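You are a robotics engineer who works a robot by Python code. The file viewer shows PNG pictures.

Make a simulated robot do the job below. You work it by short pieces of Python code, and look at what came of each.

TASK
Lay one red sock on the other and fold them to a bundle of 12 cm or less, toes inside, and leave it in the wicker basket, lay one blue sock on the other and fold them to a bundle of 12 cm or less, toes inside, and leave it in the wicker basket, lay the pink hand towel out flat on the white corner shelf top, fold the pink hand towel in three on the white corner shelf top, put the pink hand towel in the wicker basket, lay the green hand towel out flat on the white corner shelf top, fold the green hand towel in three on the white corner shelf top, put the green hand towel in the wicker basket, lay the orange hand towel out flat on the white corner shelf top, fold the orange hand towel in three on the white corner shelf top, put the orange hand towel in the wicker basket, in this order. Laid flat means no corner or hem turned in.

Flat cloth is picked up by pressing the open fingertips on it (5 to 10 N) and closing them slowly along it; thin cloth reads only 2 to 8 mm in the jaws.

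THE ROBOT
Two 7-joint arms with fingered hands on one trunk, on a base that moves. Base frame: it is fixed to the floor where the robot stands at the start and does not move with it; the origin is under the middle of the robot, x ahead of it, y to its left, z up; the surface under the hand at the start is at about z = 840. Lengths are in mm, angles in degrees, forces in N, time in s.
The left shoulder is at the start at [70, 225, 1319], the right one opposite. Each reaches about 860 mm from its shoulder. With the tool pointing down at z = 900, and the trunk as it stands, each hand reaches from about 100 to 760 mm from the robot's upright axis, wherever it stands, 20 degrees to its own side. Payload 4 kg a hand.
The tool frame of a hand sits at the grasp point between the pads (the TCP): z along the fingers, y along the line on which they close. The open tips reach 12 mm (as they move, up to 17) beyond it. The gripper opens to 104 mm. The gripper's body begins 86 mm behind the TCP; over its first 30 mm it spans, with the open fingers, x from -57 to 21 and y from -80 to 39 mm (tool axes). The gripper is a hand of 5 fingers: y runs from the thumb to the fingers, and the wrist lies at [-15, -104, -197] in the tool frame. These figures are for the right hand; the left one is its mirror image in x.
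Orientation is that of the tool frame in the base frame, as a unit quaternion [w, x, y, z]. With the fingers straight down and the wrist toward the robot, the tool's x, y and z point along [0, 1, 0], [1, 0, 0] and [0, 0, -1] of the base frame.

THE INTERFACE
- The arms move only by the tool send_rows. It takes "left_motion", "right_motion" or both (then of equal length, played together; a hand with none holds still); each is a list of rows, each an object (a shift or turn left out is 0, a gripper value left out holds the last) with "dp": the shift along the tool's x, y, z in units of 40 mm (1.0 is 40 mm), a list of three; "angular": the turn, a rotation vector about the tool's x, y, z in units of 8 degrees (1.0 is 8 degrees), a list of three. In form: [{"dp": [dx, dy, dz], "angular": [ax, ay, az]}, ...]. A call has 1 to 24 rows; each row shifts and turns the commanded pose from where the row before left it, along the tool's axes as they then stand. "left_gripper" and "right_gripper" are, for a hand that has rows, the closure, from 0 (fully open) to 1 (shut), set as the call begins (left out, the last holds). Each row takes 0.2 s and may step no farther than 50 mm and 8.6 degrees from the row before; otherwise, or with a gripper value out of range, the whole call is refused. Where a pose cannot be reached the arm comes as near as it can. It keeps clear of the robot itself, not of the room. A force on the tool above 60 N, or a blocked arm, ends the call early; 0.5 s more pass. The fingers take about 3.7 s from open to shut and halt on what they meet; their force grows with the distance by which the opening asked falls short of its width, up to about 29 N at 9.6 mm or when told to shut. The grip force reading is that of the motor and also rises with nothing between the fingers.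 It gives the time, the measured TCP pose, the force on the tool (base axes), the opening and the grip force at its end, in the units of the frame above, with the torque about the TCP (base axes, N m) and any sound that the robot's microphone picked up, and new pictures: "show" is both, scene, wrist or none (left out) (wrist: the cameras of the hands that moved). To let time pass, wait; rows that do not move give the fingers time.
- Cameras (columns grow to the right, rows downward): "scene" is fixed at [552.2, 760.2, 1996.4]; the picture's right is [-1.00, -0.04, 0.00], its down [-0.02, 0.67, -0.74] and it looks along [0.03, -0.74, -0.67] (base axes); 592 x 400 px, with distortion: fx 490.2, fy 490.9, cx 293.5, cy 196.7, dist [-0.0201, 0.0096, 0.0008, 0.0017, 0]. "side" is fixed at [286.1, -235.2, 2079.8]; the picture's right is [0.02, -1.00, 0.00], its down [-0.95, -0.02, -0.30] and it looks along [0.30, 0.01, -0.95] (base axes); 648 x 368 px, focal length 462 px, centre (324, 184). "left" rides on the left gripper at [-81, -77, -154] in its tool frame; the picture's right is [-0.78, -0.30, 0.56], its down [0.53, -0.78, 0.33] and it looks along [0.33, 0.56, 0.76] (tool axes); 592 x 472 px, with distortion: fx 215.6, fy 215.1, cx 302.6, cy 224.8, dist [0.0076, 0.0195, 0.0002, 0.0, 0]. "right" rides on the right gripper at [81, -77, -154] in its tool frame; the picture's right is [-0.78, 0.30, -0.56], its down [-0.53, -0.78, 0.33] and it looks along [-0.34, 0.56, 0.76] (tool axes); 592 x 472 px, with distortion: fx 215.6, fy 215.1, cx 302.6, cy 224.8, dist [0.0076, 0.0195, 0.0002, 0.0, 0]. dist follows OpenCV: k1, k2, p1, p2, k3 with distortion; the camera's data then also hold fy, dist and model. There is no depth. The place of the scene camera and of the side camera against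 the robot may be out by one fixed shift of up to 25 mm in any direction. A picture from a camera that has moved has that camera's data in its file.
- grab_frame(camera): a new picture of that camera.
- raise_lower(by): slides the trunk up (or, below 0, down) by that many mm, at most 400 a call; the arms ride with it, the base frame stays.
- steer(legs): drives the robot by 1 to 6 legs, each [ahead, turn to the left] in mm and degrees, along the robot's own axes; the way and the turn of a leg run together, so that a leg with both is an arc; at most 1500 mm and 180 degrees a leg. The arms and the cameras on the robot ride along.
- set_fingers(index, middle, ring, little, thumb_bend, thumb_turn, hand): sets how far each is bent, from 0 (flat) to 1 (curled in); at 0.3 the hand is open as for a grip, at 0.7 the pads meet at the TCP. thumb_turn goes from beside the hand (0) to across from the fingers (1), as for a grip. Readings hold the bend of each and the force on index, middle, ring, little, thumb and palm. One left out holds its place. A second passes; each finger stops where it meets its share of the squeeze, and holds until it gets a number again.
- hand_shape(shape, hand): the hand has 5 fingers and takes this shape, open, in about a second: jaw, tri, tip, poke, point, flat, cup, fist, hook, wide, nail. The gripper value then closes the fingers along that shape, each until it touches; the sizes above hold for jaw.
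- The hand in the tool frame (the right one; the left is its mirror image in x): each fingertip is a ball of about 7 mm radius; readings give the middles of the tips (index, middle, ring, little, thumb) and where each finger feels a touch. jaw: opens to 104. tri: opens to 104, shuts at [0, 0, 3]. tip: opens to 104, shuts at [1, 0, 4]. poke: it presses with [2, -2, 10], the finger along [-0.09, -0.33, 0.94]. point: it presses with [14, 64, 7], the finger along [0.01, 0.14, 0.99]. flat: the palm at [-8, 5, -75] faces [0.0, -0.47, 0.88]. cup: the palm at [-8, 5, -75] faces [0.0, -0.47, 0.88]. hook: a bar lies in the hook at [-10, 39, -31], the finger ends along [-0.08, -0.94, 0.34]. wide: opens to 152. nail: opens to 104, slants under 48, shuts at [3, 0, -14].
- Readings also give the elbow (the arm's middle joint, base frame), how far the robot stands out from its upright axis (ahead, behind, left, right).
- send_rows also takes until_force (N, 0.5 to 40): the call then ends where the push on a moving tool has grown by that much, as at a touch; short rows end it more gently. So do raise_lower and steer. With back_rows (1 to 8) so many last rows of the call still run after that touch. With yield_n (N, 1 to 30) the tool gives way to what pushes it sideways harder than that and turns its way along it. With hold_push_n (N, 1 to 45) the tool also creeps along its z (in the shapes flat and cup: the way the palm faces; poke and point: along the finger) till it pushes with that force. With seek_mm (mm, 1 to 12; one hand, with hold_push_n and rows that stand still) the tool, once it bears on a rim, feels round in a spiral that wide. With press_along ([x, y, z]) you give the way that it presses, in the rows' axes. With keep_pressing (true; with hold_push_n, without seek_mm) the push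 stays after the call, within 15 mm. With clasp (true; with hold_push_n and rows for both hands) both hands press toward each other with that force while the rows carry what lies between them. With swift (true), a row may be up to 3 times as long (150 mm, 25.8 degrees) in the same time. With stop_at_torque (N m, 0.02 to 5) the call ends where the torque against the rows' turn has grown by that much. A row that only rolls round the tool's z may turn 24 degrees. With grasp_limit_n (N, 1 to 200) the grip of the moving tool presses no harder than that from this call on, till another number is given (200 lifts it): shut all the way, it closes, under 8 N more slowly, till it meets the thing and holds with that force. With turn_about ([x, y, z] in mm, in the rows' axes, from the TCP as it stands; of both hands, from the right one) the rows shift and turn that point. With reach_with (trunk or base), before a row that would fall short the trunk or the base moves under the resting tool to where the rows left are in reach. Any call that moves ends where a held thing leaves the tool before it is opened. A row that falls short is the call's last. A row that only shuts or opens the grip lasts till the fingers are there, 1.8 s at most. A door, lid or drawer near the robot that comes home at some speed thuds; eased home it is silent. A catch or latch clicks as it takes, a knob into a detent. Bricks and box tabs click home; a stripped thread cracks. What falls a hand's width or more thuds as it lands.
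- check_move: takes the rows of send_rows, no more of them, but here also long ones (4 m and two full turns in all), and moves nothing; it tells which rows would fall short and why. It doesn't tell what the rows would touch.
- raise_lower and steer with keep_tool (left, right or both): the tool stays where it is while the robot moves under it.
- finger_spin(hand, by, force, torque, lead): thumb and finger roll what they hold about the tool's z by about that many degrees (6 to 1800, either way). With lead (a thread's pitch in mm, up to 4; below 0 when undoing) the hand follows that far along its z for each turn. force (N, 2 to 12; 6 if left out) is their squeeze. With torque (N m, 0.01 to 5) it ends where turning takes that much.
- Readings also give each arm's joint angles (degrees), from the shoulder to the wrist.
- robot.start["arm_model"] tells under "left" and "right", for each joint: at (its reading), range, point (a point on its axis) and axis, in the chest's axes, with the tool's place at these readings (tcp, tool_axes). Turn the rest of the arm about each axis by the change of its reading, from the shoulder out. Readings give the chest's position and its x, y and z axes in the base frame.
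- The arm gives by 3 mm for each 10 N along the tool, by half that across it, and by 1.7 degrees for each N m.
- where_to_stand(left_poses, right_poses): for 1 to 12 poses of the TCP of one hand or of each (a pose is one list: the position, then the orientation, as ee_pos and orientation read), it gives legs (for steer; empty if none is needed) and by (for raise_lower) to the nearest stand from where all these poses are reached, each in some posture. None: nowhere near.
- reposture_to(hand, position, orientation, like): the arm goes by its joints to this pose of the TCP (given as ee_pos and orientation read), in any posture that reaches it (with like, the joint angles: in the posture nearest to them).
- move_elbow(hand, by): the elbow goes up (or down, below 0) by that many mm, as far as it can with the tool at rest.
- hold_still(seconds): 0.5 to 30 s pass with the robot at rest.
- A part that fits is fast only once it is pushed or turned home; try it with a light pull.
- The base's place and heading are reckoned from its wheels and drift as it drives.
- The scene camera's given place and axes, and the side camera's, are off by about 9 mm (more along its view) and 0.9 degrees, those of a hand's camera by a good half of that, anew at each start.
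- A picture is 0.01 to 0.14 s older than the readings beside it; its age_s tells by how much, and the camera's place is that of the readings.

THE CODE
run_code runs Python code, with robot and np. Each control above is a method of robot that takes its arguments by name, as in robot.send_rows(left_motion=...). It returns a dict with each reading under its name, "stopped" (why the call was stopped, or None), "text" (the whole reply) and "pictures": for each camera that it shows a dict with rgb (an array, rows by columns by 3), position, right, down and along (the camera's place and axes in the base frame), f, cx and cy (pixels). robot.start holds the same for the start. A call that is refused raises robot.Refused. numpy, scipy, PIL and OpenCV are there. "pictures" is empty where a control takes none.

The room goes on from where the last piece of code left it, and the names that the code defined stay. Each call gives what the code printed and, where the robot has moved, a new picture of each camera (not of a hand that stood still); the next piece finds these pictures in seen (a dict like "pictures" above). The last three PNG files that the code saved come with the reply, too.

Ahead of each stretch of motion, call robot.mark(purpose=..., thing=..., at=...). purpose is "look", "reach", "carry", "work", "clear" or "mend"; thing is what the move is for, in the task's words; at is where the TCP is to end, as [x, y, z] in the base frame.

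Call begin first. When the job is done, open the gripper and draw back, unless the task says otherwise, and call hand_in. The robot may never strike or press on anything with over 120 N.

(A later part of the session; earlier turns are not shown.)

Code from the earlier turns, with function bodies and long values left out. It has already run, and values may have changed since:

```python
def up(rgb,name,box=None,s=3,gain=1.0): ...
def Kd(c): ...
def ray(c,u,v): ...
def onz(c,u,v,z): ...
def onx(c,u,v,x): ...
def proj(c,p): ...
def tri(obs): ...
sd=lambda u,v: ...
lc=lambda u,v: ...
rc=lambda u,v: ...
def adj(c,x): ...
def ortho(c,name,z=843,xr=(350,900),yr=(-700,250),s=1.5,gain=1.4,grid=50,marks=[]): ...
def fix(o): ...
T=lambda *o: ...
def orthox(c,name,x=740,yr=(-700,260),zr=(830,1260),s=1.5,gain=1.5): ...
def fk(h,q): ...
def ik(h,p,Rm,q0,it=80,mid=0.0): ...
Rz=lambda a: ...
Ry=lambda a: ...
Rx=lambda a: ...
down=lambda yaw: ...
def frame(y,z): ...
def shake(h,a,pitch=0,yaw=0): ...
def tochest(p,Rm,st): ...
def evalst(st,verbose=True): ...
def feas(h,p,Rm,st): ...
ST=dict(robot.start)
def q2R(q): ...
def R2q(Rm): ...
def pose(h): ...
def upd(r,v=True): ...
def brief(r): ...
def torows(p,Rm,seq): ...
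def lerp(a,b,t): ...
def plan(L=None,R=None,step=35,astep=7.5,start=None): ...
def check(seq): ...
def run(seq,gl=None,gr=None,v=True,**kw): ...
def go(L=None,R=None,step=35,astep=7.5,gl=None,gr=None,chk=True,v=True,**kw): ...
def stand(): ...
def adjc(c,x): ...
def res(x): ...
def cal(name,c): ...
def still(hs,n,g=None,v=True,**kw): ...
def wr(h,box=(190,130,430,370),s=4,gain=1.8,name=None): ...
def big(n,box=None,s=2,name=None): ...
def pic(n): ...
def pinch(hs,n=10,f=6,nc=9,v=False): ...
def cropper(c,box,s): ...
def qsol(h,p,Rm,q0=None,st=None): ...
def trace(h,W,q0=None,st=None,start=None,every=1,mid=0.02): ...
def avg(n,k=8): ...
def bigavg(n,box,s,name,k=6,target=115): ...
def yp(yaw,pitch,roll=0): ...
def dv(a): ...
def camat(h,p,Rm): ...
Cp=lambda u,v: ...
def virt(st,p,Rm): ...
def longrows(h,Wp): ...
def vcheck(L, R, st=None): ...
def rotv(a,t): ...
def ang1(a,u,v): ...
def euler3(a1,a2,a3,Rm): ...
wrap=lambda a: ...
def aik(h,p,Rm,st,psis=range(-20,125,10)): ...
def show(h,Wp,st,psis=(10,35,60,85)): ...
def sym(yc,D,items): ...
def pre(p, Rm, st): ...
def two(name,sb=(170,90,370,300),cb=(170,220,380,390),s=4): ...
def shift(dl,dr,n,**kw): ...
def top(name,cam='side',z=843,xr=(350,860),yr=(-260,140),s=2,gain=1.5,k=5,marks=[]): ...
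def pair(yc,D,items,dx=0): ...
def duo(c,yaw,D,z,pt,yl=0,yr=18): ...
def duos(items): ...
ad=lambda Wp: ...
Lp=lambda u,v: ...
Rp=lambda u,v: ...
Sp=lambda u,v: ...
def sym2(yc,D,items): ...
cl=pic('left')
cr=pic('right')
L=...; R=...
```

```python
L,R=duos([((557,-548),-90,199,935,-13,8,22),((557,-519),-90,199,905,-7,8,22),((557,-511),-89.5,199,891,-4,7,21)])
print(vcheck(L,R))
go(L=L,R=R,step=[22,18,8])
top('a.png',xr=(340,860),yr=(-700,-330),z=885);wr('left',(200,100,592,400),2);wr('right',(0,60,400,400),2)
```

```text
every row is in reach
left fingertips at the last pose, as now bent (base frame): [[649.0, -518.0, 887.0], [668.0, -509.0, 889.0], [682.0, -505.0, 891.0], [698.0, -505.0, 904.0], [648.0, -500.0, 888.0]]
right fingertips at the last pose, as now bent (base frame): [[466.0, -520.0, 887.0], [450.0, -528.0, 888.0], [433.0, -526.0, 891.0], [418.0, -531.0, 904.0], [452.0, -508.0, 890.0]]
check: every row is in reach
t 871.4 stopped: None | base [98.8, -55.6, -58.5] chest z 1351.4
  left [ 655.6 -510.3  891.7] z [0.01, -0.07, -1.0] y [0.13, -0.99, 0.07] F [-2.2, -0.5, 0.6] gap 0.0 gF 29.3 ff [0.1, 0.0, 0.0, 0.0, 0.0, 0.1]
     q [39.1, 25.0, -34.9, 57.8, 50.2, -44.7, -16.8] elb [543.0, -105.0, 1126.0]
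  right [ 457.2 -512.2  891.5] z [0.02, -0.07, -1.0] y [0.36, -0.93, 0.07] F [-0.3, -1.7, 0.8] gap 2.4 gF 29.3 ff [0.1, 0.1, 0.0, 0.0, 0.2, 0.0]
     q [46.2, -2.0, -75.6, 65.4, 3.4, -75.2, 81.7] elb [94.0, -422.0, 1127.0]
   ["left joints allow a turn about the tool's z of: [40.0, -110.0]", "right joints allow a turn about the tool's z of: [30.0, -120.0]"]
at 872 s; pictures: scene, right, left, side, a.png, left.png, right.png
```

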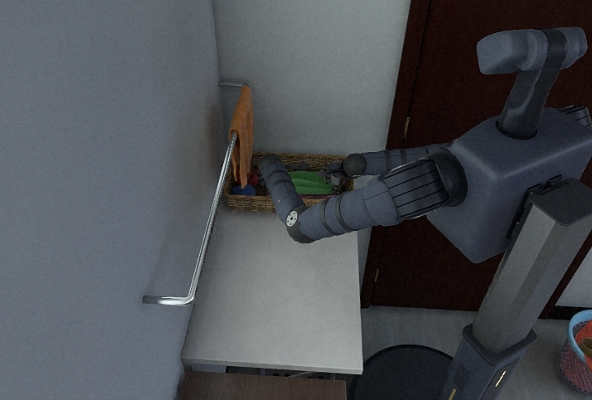

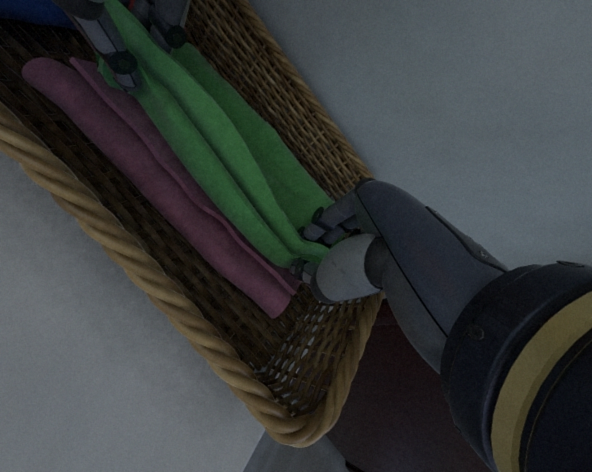

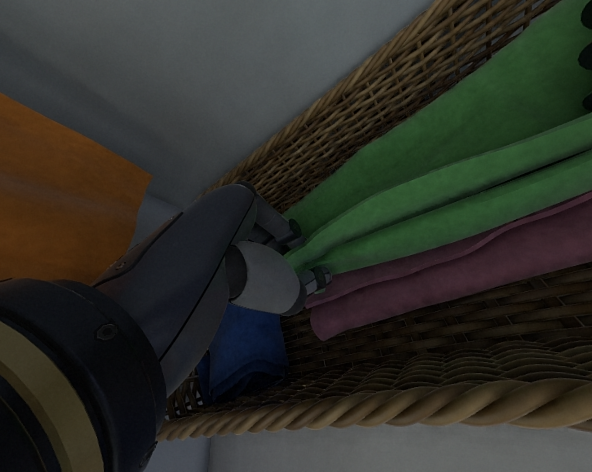

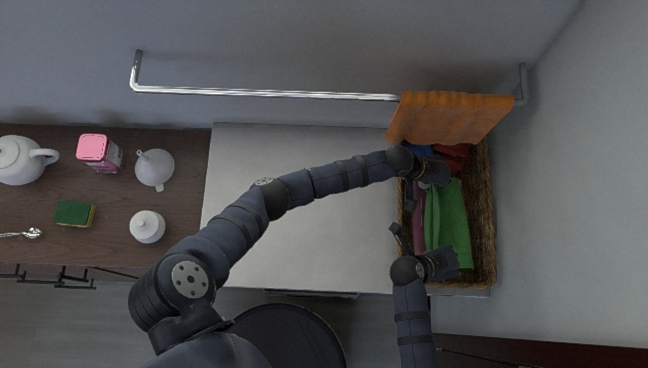

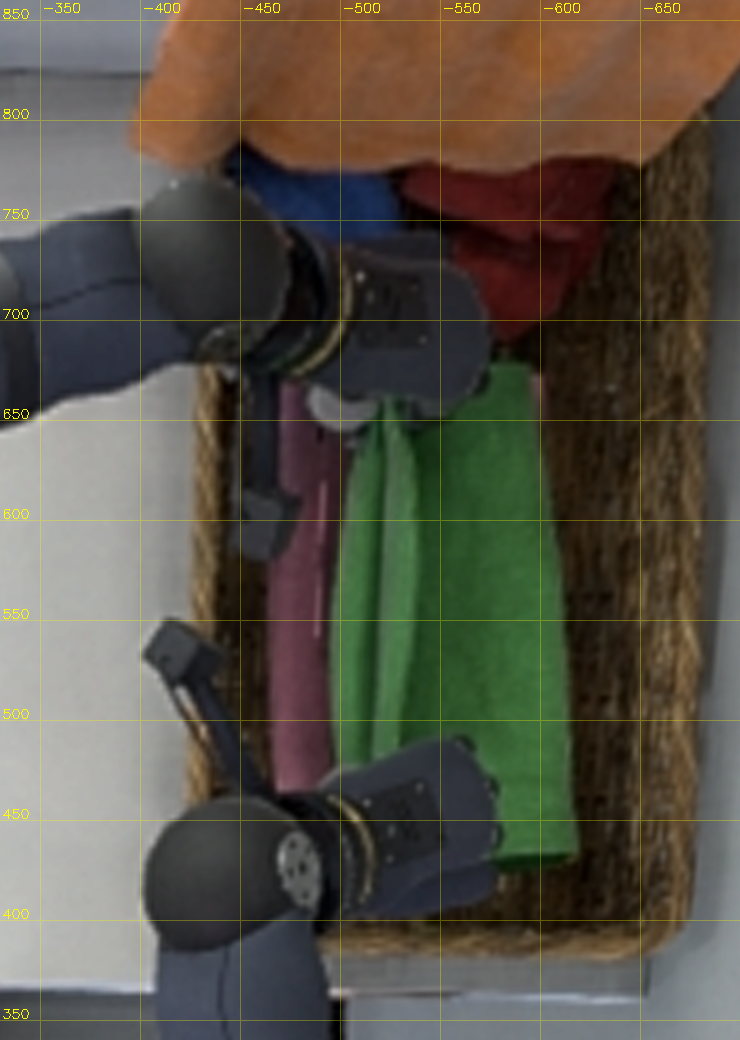

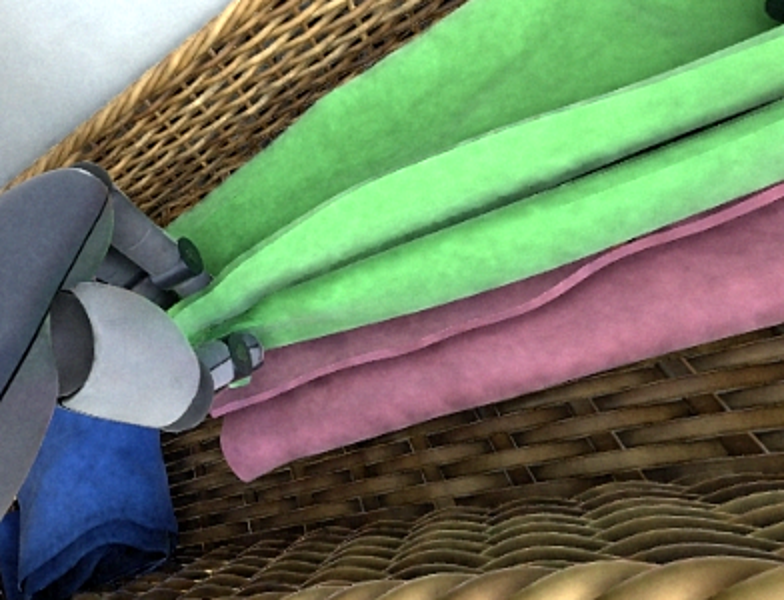

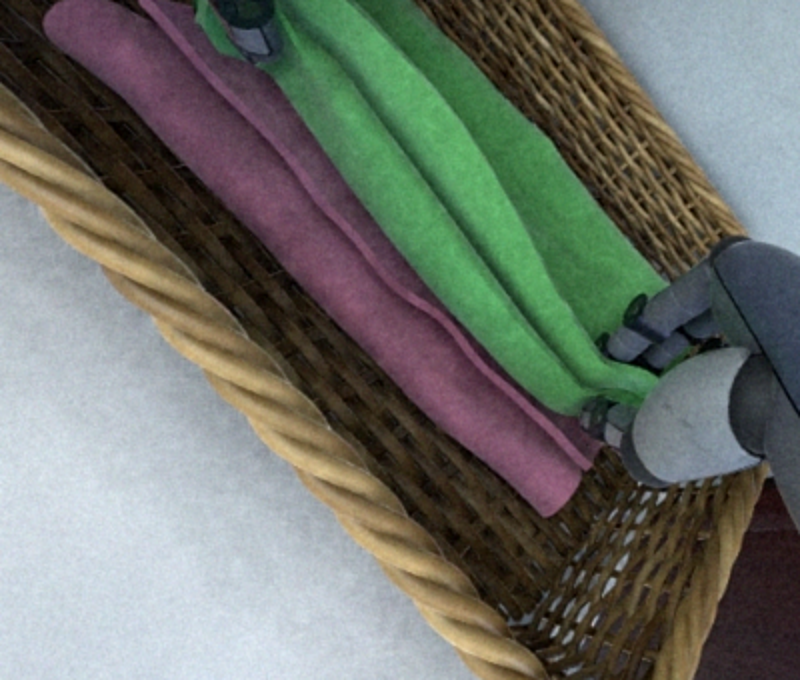

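```python
robot.mark(purpose='clear',thing='green hand towel',at=[447,-480,1010])
still(['left','right'],6,.64,v=False)
L,R=duos([((557,-492),-89.5,199,897,-4,7,21),((557,-484),-89.5,199,936,-6,7,21),((546,-478),-88,199,1010,-10,6,21)])
print(vcheck(L,R))
go(L=L,R=R,step=[10,18,28])
top('a.png',xr=(340,860),yr=(-700,-330),z=885);big('left',(150,0,592,472),2);big('right',(0,0,400,472),2)
```

```text
every row is in reach
left fingertips at the last pose, as now bent (base frame): [[643.0, -501.0, 1011.0], [660.0, -498.0, 1011.0], [677.0, -495.0, 1015.0], [691.0, -493.0, 1027.0], [642.0, -448.0, 1002.0]]
right fingertips at the last pose, as now bent (base frame): [[462.0, -503.0, 1011.0], [446.0, -510.0, 1011.0], [430.0, -516.0, 1014.0], [417.0, -522.0, 1027.0], [436.0, -457.0, 1002.0]]
check: every row is in reach
t 876.5 stopped: None | base [98.8, -55.6, -58.5] chest z 1351.2
  left [ 645.2 -474.  1010.7] z [0.02, -0.17, -0.98] y [0.13, -0.98, 0.18] F [1.0, -0.6, -0.9] gap 38.8 gF 0.1 ff [0.1, 0.1, 0.0, 0.1, 0.0, 0.0]
     q [33.3, 37.2, -28.9, 87.5, 48.3, -54.9, -2.5] elb [574.0, -36.0, 1136.0]
  right [ 446.6 -482.  1010.4] z [0.07, -0.16, -0.98] y [0.38, -0.91, 0.18] F [-1.6, -1.6, 0.1] gap 36.7 gF 0.0 ff [0.0, 0.0, 0.0, 0.0, 0.0, 0.1]
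     q [53.3, 2.5, -77.9, 89.0, 5.4, -94.3, 83.4] elb [86.0, -458.0, 1157.0]
   ["left joints allow a turn about the tool's z of: [100.0, -180.0]", "right joints allow a turn about the tool's z of: [40.0, -180.0]"]
at 877 s; pictures: scene, right, left, side, a.png, left.png, right.png
```

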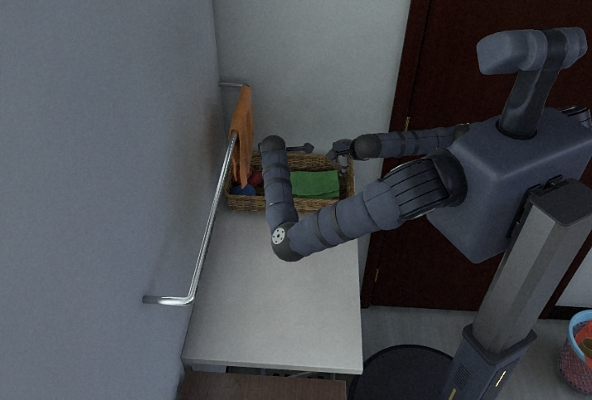

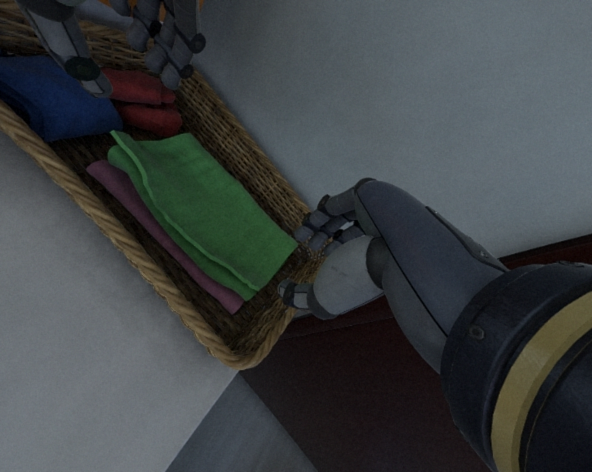

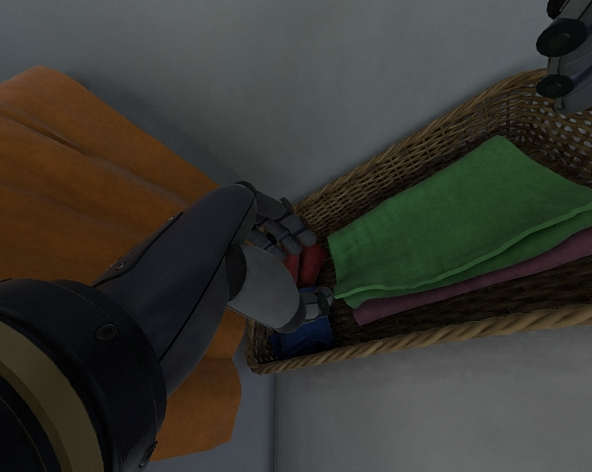

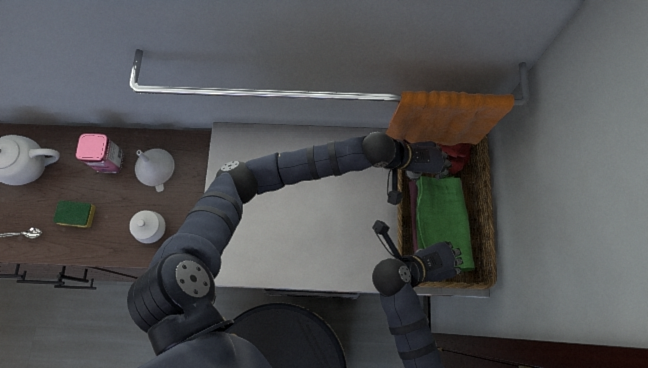

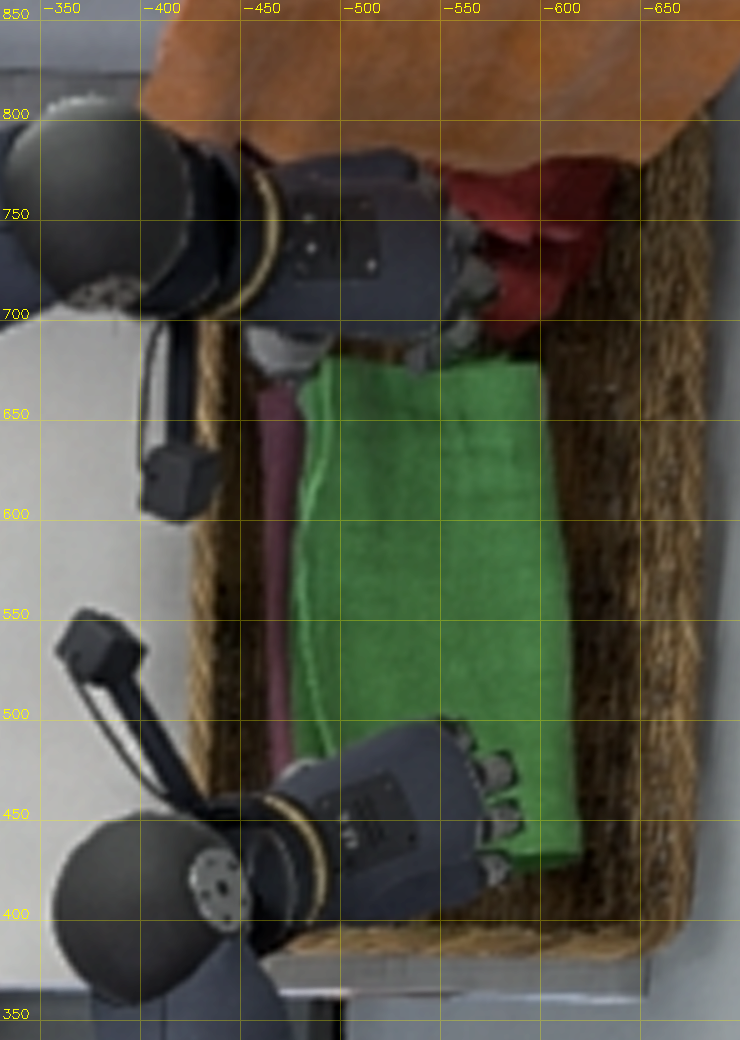

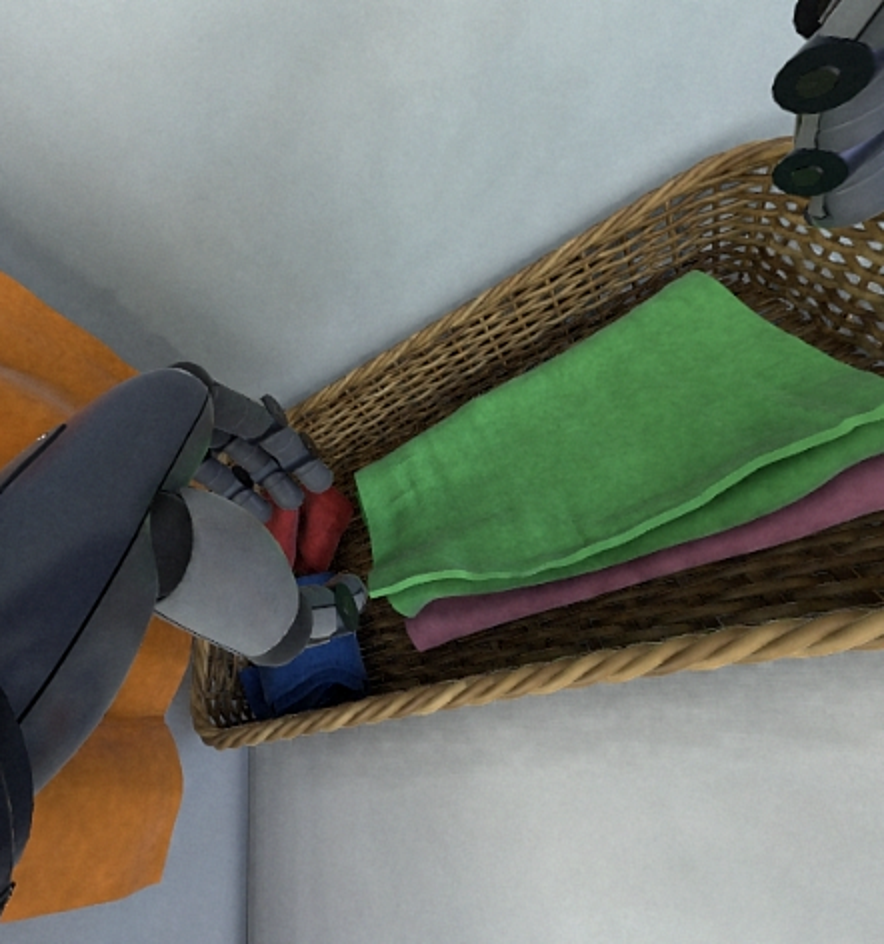

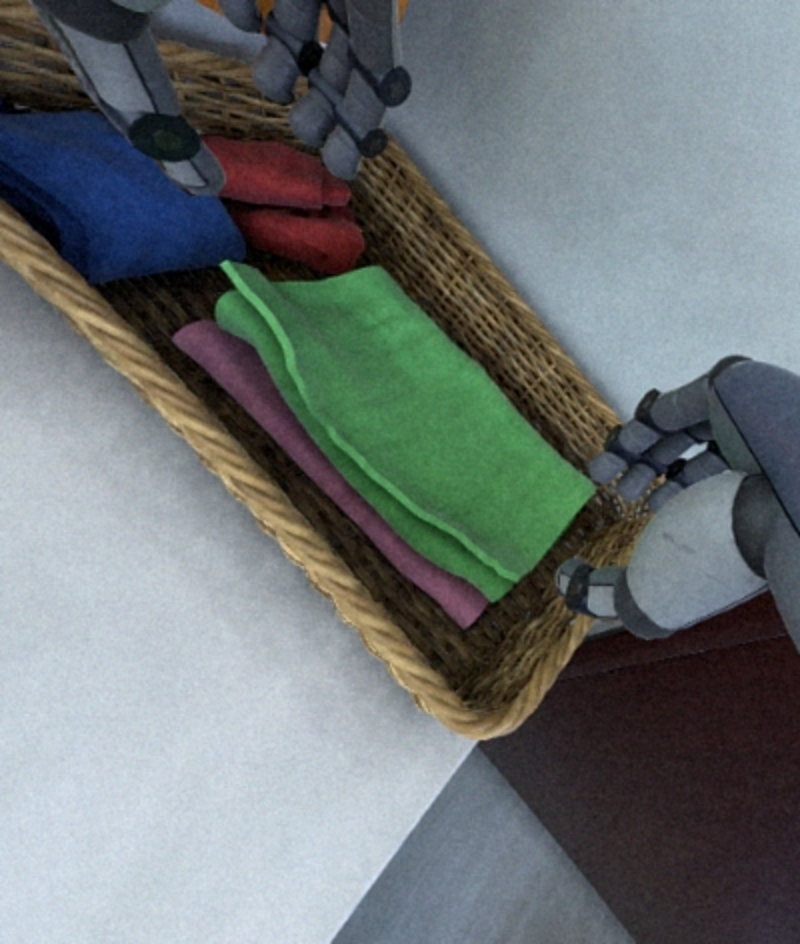

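```python
bigavg('scene',(205,70,285,200),7,'s.png');bigavg('side',(365,70,545,160),5,'t.png')
cs=pic('scene');ct=pic('side')
print('top-left side',onz(ct,400.5,96,1205),'top right',onz(ct,515,98,1205))
for yy in (-300,-392,-500): print(yy,proj(cs,[755,yy,1201]),proj(ct,[755,yy,1201]))
for a in (80,70,60):
    W=[((745,-330,1150),shake('left',a,0)),((755,-412,1152),shake('left',a,0)),((755,-220,1152),shake('left',a-8,0)),((755,-30,1152),shake('left',a-20,0))]
    print(a,vcheck(W,None)); show('left',W,stand())
```

```text
top-left side [ 751.6 -390.4 1205. ] top right [ 751.4 -634.  1205. ]
-300 [[228.9 151.7]] [[358.   94.8]]
-392 [[233.4 132. ]] [[400.9  95.5]]
-500 [[238.1 111.2]] [[451.4  96.3]]
80 every row is in reach
left fingertips at the last pose, as now bent (base frame): [[778.0, -20.0, 1158.0], [778.0, -20.0, 1141.0], [776.0, -16.0, 1124.0], [772.0, -5.0, 1108.0], [732.0, -46.0, 1152.0]]
[ 745 -330 1150] d387 10:[8, 20, -25, 80] | 35:[28, -16, -24, 134] | 60:[48, -38, -34, 173] | 85:[67, -44, -49, -162]
[ 755 -412 1152] d432 10:[11, -3, -23, 102] | 35:[30, -28, -29, 146] | 60:[48, -38, -40, 175] | 85:[63, -38, -53, -163]
[ 755 -220 1152] d349 10:[2, 33, -27, 68] | 35:[20, -6, -21, 122] | 60:[40, -39, -30, 171] | 85:[60, -48, -46, -163]
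[ 755  -30 1152] d331 10:[-7, 65, -40, 40] | 35:[2, 57, -20, 62] | 60:[15, -23, -10, 154] | 85:[30, -63, -28, -153]
70 every row is in reach
left fingertips at the last pose, as now bent (base frame): [[776.0, -16.0, 1158.0], [776.0, -16.0, 1141.0], [773.0, -13.0, 1124.0], [767.0, -2.0, 1109.0], [735.0, -49.0, 1152.0]]
[ 745 -330 1150] d379 10:[8, -19, -27, 115] | 35:[28, -37, -38, 151] | 60:[48, -41, -52, 175] | 85:[67, -39, -66, -166]
[ 755 -412 1152] d429 10:[10, -35, -31, 130] | 35:[29, -41, -44, 156] | 60:[47, -39, -57, 176] | 85:[59, -33, -69, -165]
[ 755 -220 1152] d338 10:[2, -7, -26, 104] | 35:[22, -34, -34, 147] | 60:[42, -44, -49, 174] | 85:[63, -44, -65, -167]
[ 755  -30 1152] d311 10:[-11, 43, -28, 58] | 35:[1, 1, -19, 114] | 60:[17, -42, -28, 170] | 85:[34, -54, -45, -164] | 85:[146, -54, -45, -164]
60 every row is in reach
left fingertips at the last pose, as now bent (base frame): [[773.0, -12.0, 1158.0], [773.0, -12.0, 1141.0], [770.0, -10.0, 1124.0], [762.0, 0.0, 1108.0], [739.0, -52.0, 1152.0]]
[ 745 -330 1150] d380 10:[8, -45, -38, 137] | 35:[28, -47, -53, 158] | 60:[48, -43, -69, 176] | 85:[64, -35, -82, -167]
[ 755 -412 1152] d436 10:[9, -53, -42, 145] | 35:[28, -49, -58, 161] | 60:[44, -40, -72, 177] | 85:[54, -28, -83, -166]
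[ 755 -220 1152] d336 10:[4, -40, -35, 133] | 35:[24, -47, -51, 157] | 60:[46, -46, -67, 175] | 85:[67, -40, -83, -168]
[ 755  -30 1152] d299 10:[-11, -1, -23, 98] | 35:[4, -36, -31, 147] | 60:[21, -49, -48, 174] | 85:[40, -50, -65, -168]
at 877 s; pictures: scene, side, s.png, t.png
```

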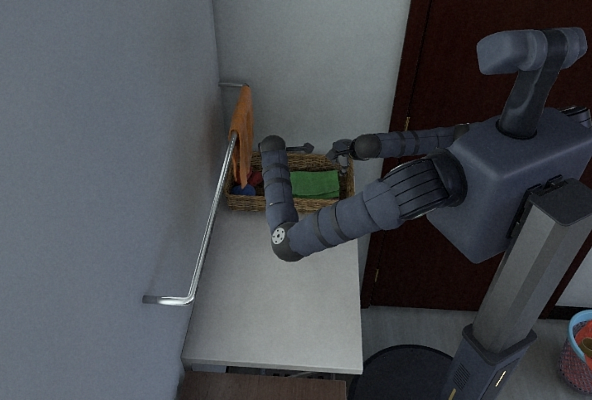

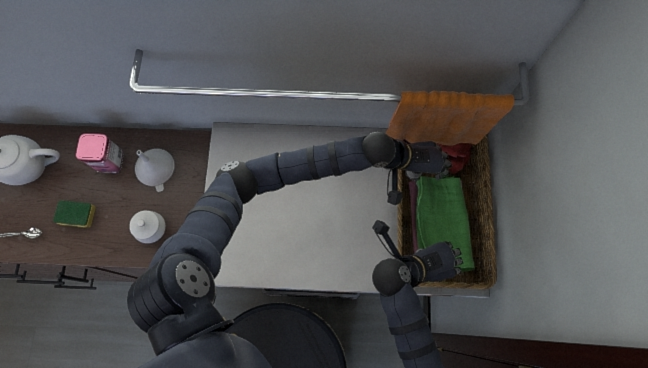

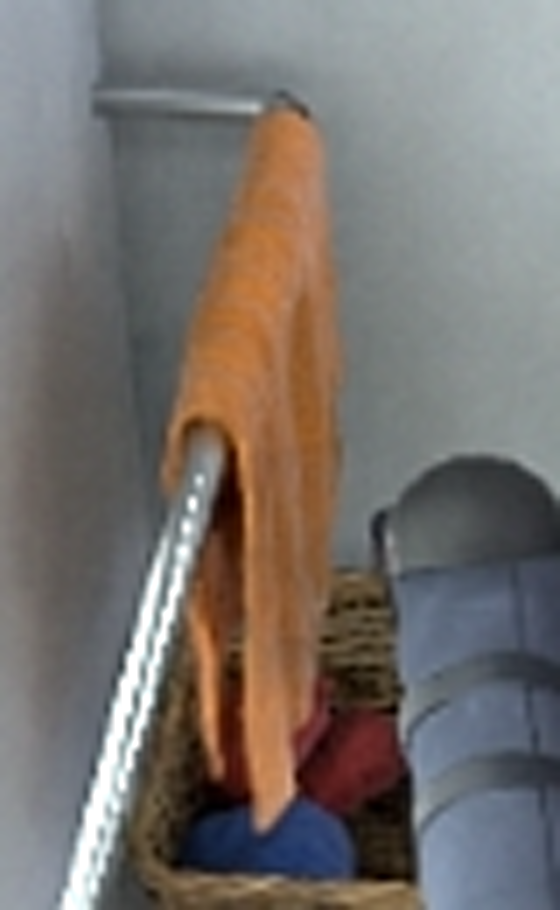

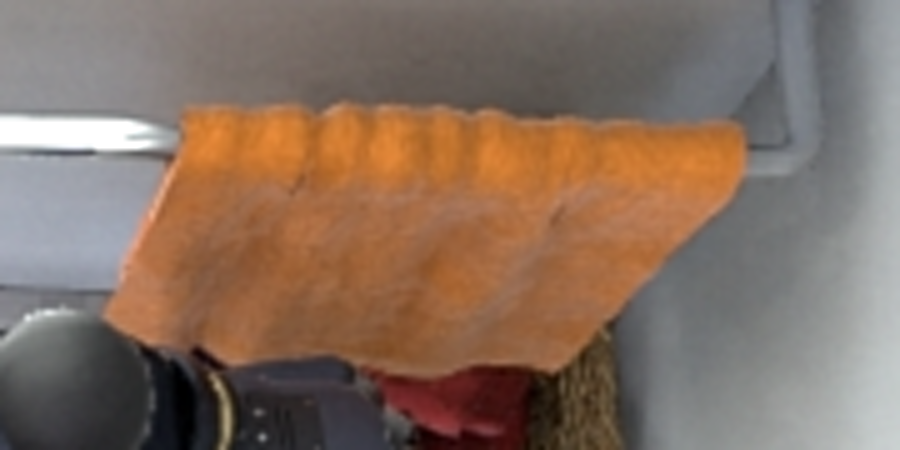

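```python
SF=(72,-42,0,1351)
L=[((632,-425,1055),yp(-70,-30)),((660,-350,1125),shake('left',66,25)),((738,-335,1152),shake('left',68,4))]
R=[((400,-490,1035),yp(-62,-20)),((310,-515,1050),shake('right',30,45,-58)),pre((555,-190,1050),shake('right',40,20),SF)]
print(R[-1][0])
print(vcheck(L,R))
show('left',L,stand());show('right',R,stand())
for w in L+[((760,-412,1152),shake('left',68,0)),((760,0,1152),shake('left',50,0))]:
    p,Rm=np.array(w[0]),w[1]
    print(np.round(p),'wrist',np.round(p+Rm@[15,-104,-197]),'cam',np.round(p+Rm@[-81,-77,-154]),'kn',np.round(p+Rm@[58,60,-20]),np.round(p+Rm@[-24,60,-20]),[ (ps,np.round(e).tolist()) for ps,q,e in aik('left',p,Rm,stand(),(20,50))[1] if q[5]<0])
```

```text
[ 225.  -544.8 1050.2]
every row is in reach
left fingertips at the last pose, as now bent (base frame): [[763.0, -328.0, 1156.0], [762.0, -328.0, 1139.0], [760.0, -325.0, 1122.0], [756.0, -313.0, 1107.0], [714.0, -348.0, 1153.0]]
right fingertips at the last pose, as now bent (base frame): [[221.0, -572.0, 1048.0], [218.0, -567.0, 1032.0], [211.0, -560.0, 1017.0], [197.0, -555.0, 1006.0], [237.0, -521.0, 1055.0]]
[ 632 -425 1055] d394 10:[10, 28, -56, -17] | 35:[30, 26, -46, 7] | 60:[50, 17, -38, 37] | 85:[64, 1, -34, 73]
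[ 660 -350 1125] d318 10:[8, -23, -64, 132] | 35:[30, -21, -73, 154] | 60:[50, -17, -80, 177] | 85:[65, -9, -86, -161]
[ 738 -335 1152] d368 10:[8, -23, -35, 120] | 35:[29, -34, -46, 150] | 60:[49, -36, -58, 173] | 85:[67, -32, -71, -167]
[ 400 -490 1035] d418 10:[-5, -32, -81, 44] | 35:[7, -19, -90, 63] | 60:[13, -4, -95, 83] | 85:[13, 12, -93, 103]
[ 310 -515 1050] d342 10:[5, -23, -93, 122] | 35:[20, -9, -100, 144] | 60:[30, 6, -100, 166] | 85:[31, 20, -95, -172]
[ 225 -545 1050] d316 10:[11, -15, -40, 113] | 35:[32, -28, -49, 144] | 60:[49, -32, -61, 169] | 85:[55, -31, -73, -170]
[ 632 -425 1055] wrist [ 582. -243. 1174.] cam [ 507. -318. 1150.] kn [ 701. -445. 1102.] [ 624. -473. 1102.] [(20, [448.0, 6.0, 1043.0]), (50, [546.0, 60.0, 1110.0])]
[ 660 -350 1125] wrist [ 495. -212. 1185.] cam [ 574. -241. 1255.] kn [ 678. -307. 1053.] [ 712. -307. 1127.] [(20, [413.0, 47.0, 1035.0]), (50, [532.0, 85.0, 1106.0])]
[ 738 -335 1152] wrist [ 567. -191. 1149.] cam [ 615. -221. 1242.] kn [ 782. -294. 1091.] [ 788. -294. 1173.] [(20, [410.0, 51.0, 1035.0]), (50, [513.0, 111.0, 1100.0])]
[ 760 -412 1152] wrist [ 590. -268. 1137.] cam [ 631. -298. 1233.] kn [ 808. -371. 1094.] [ 808. -371. 1176.] [(20, [449.0, -7.0, 1044.0]), (50, [545.0, 38.0, 1105.0])]
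[ 760    0 1152] wrist [ 554.   84. 1137.] cam [ 602.   68. 1233.] kn [ 793.   54. 1094.] [ 793.   54. 1176.] [(20, [259.0, 79.0, 1037.0]), (50, [271.0, 208.0, 1098.0])]
at 877 s; pictures: scene, side
```

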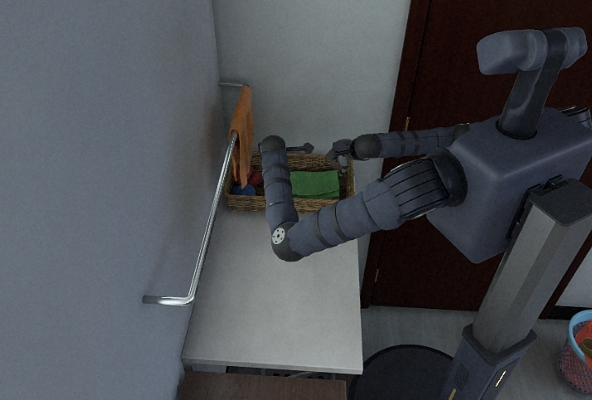

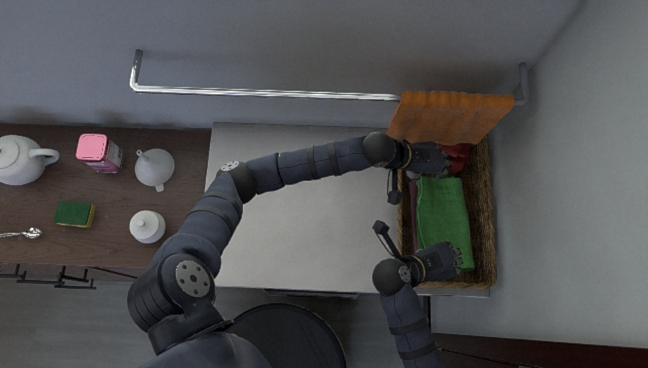

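```python
robot.mark(purpose='reach',thing='orange hand towel',at=[760,-412,1148])
L=[((632,-425,1055),yp(-72,-22)),((665,-350,1120),shake('left',66,28)),((752,-335,1146),shake('left',68,3))]
R=[((400,-490,1035),yp(-62,-20)),((310,-515,1050),shake('right',30,45,-58)),pre((555,-190,1050),shake('right',40,20),SF)]
print(vcheck(L,R))
go(L=L,R=R,step=[30,32,26],gl=.40,gr=.62)
big('left',(120,0,520,472),2);bigavg('scene',(205,70,305,200),7,'s.png');bigavg('side',(325,70,545,190),4,'t.png')
```

```text
every row is in reach
left fingertips at the last pose, as now bent (base frame): [[777.0, -328.0, 1150.0], [776.0, -328.0, 1133.0], [774.0, -325.0, 1116.0], [771.0, -313.0, 1102.0], [728.0, -348.0, 1147.0]]
right fingertips at the last pose, as now bent (base frame): [[221.0, -572.0, 1048.0], [218.0, -567.0, 1032.0], [211.0, -560.0, 1017.0], [197.0, -555.0, 1006.0], [237.0, -521.0, 1055.0]]
check: every row is in reach
t 881.8 stopped: None | base [98.8, -55.6, -58.5] chest z 1350.8
  left [ 751.1 -333.7 1146.6] z [0.37, -0.93, -0.02] y [0.93, 0.38, -0.05] F [-1.1, -1.5, -3.7] gap 60.2 gF 0.0 ff [0.0, 0.1, 0.0, 0.1, 0.0, 0.0]
     q [-2.7, 16.5, 10.4, 114.1, -28.2, -35.4, 133.3] elb [412.0, 49.0, 1035.0]
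  right [ 224.4 -544.2 1050. ] z [0.93, -0.27, -0.26] y [-0.33, -0.92, -0.22] F [-2.0, -1.1, -2.4] gap 37.6 gF 0.1 ff [0.0, 0.1, 0.0, 0.0, 0.0, 0.0]
     q [-1.2, 42.2, -41.0, 128.1, -31.2, -55.0, 158.9] elb [-234.0, -351.1, 1098.0]
   ["left joints allow a turn about the tool's z of: [40.0, -140.0]", "right joints allow a turn about the tool's z of: [120.0, -230.0]"]
at 882 s; pictures: scene, right, left, side, left.png, s.png, t.png
```

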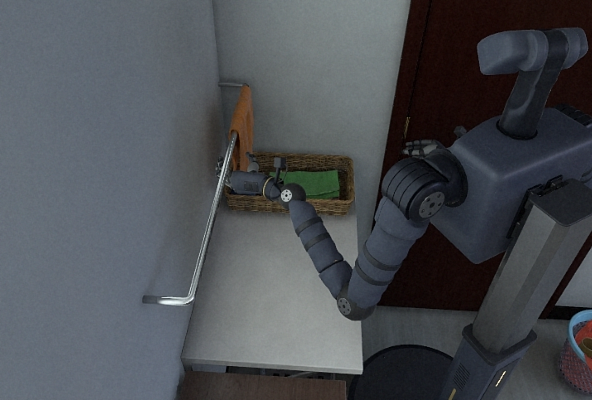

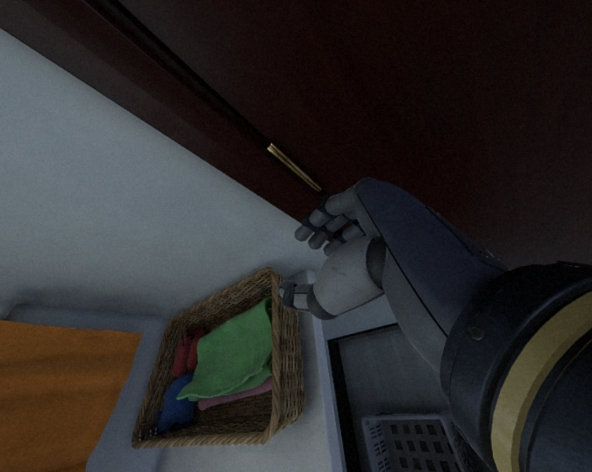

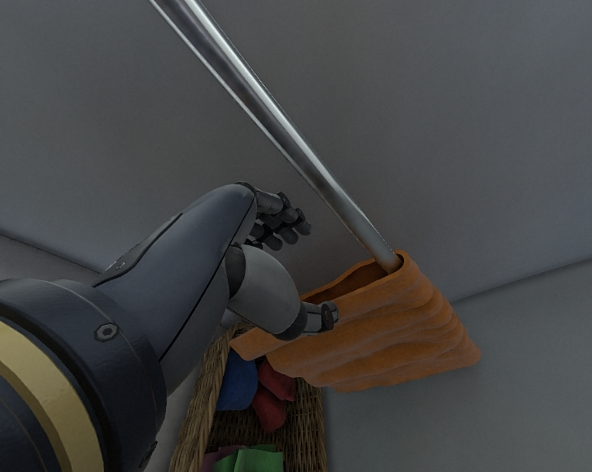

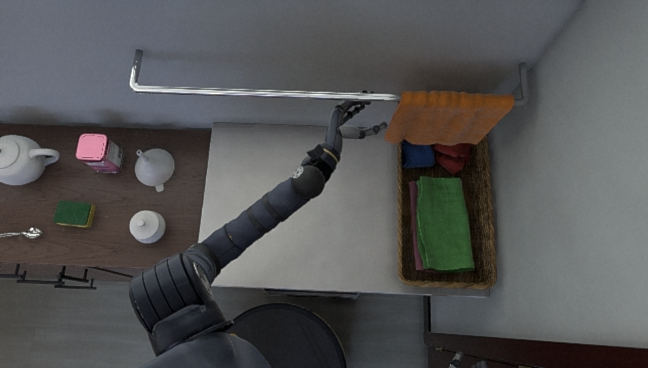

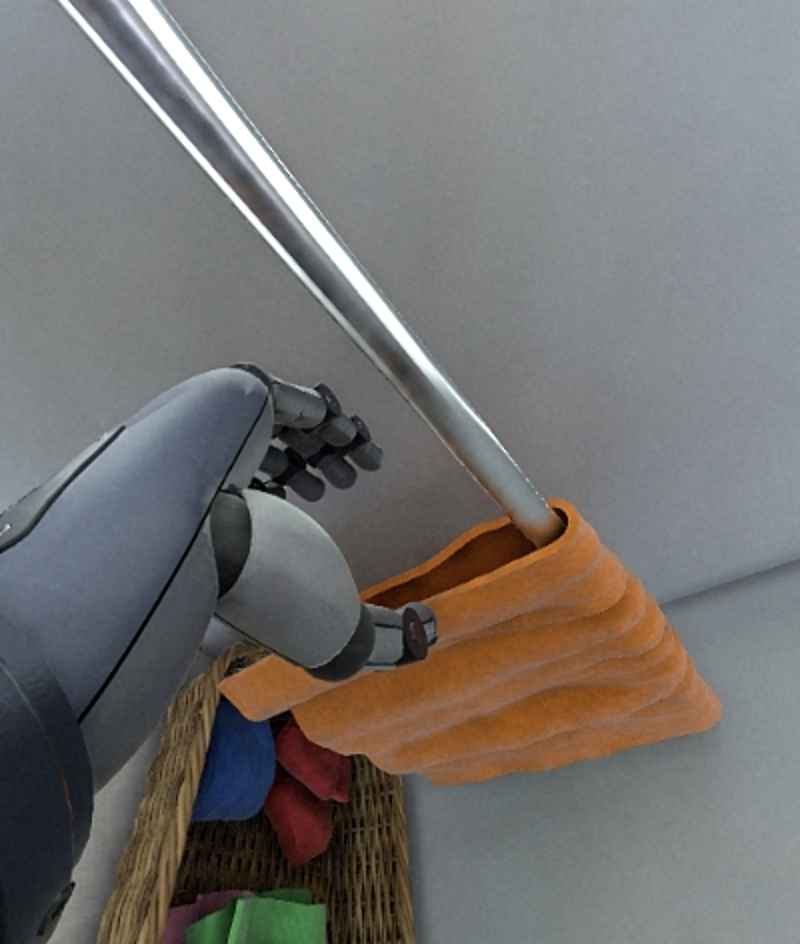

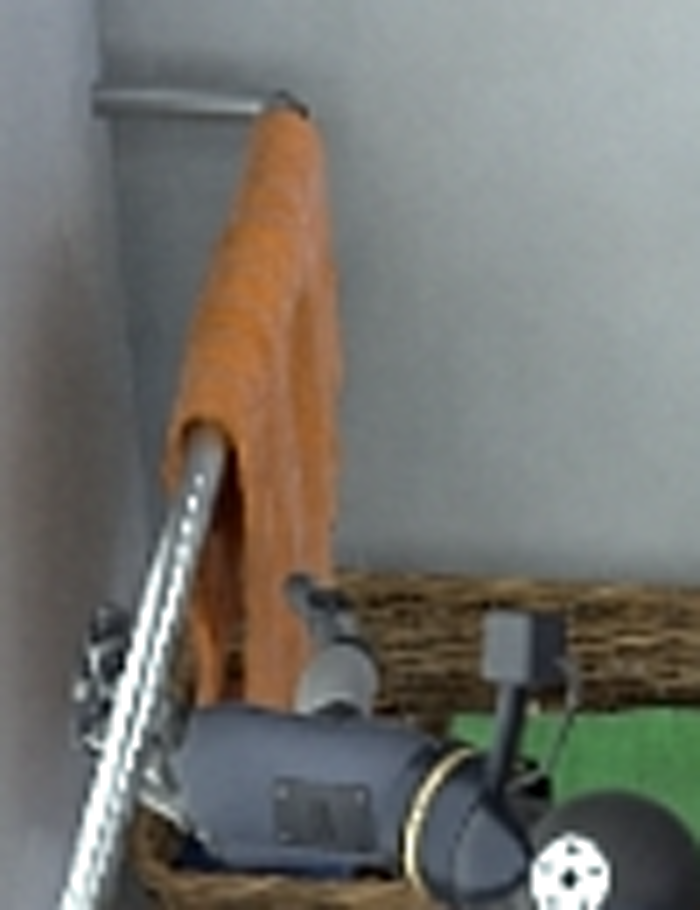

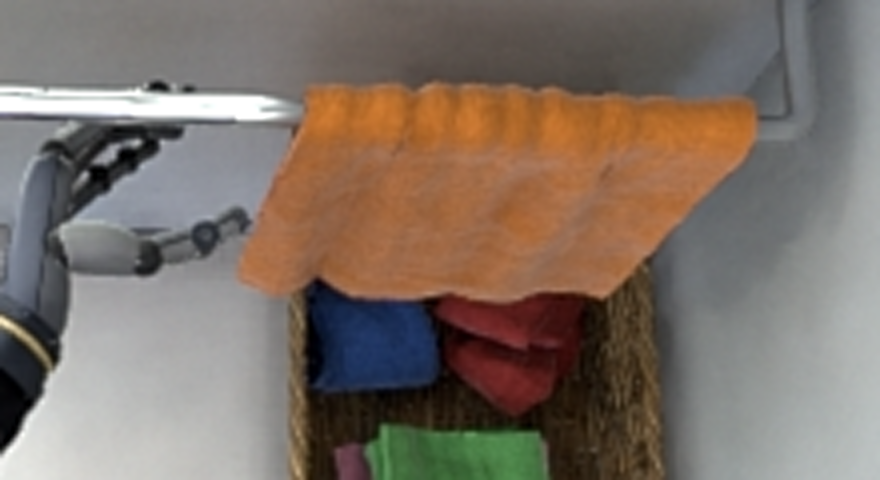

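```python
cl=pic('left');cs=pic('scene')
def ony(c,u,v,y):
    o,r=ray(c,u,v); return o+r*(y-o[1])/r[1]
for nm,(u,v) in {'top':(402,251),'front1':(390,275),'front2':(360,291),'front3':(340,300),'back1':(368,261),'back2':(352,268),'back3':(335,281),'back4':(305,296),'FLcorner':(229,343)}.items():
    print(nm,[np.round(ony(cl,u,v,y)).tolist() for y in (-378,-386,-394)])
print(tri([(cl,402,251),(cs,205+200/7,70+414/7)]))
print(tri([(cl,229,343),(cs,205+262/7,70+833/7)]))
print('rail',tri([(cl,388,262),(cs,205+205/7,70+440/7)]))
```

```text
top [[760.0, -378.0, 1215.0], [766.0, -386.0, 1214.0], [773.0, -394.0, 1213.0]]
front1 [[743.0, -378.0, 1198.0], [749.0, -386.0, 1196.0], [754.0, -394.0, 1195.0]]
front2 [[741.0, -378.0, 1169.0], [747.0, -386.0, 1166.0], [752.0, -394.0, 1163.0]]
front3 [[741.0, -378.0, 1149.0], [747.0, -386.0, 1145.0], [752.0, -394.0, 1141.0]]
back1 [[766.0, -378.0, 1185.0], [773.0, -386.0, 1182.0], [780.0, -394.0, 1180.0]]
back2 [[767.0, -378.0, 1168.0], [774.0, -386.0, 1165.0], [781.0, -394.0, 1162.0]]
back3 [[762.0, -378.0, 1147.0], [769.0, -386.0, 1143.0], [776.0, -394.0, 1139.0]]
back4 [[762.0, -378.0, 1110.0], [769.0, -386.0, 1104.0], [775.0, -394.0, 1098.0]]
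FLcorner [[750.0, -378.0, 994.0], [756.0, -386.0, 982.0], [762.0, -394.0, 970.0]]
(array([ 753.8, -376.3, 1217.8]), [4.2, 4.2])
(array([ 738.8, -363.9, 1012.4]), [2.1, 2.1])
rail (array([ 752.9, -379.4, 1203.2]), [3.9, 3.9])
at 882 s; pictures: none, as the robot has not moved
```

```python
L=[((755,-410,1148),shake('left',70,2))]
go(L=L,step=22,v=False)
still(['left'],11,1.0)
print(ST['left_fingertips'])
big('left',(170,120,470,400),3);bigavg('scene',(205,70,305,200),7,'s.png')
W=[((757,-300,1153),shake('left',68,2)),((758,-150,1153),shake('left',62,2)),((758,0,1153),shake('left',52,2))]
print(vcheck(W,None));trace('left',W)
```

```text
check: every row is in reach
t 888.0 stopped: None | base [98.8, -55.6, -58.5] chest z 1350.9
  left [ 755.4 -410.6 1147.9] z [0.34, -0.94, -0.01] y [0.94, 0.34, -0.04] F [-0.9, -3.1, -2.2] gap 0.0 gF 29.1 ff [0.0, 0.1, 0.0, 0.1, 0.0, 0.0]
     q [8.8, 12.4, 5.1, 103.5, -33.0, -34.0, 132.2] elb [424.0, -19.0, 1036.0]
  right [ 225.1 -544.9 1049.4] z [0.93, -0.28, -0.26] y [-0.33, -0.92, -0.22] F [-2.7, -0.5, -1.9] gap 37.6 gF 0.1 ff [0.0, 0.1, 0.0, 0.1, 0.1, 0.0]
     q [-1.1, 42.1, -41.1, 128.0, -31.2, -55.2, 158.8] elb [-233.0, -351.0, 1097.0]
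   ["left joints allow a turn about the tool's z of: [20.0, -160.0]"]
[[-6.5, 3.0, 3.2], [10.0, 2.3, 3.7], [27.5, 0.9, 0.0], [43.0, 1.5, -11.9], [-0.5, -12.3, 2.6]]
every row is in reach
left fingertips at the last pose, as now bent (base frame): [[762.0, -1.0, 1158.0], [761.0, -2.0, 1141.0], [756.0, 0.0, 1124.0], [750.0, 11.0, 1109.0], [750.0, -9.0, 1152.0]]
[ 757 -300 1153] [ -4   7  22 117 -12 -30 110] err 0 elb [ 368   30 1024] wr [ 586 -156 1144] cam [ 631 -186 1238]
[ 758 -150 1153] [-20   5  40 127  10 -26  98] err 0 elb [ 313  108 1038] wr [ 573  -25 1144] cam [ 621  -50 1239]
[ 758    0 1153] [-32   1  59 128  32 -20  87] err 0 elb [ 260  153 1064] wr [ 554   91 1145] cam [ 605   74 1239]
at 888 s; pictures: scene, left, side, left.png, s.png
```

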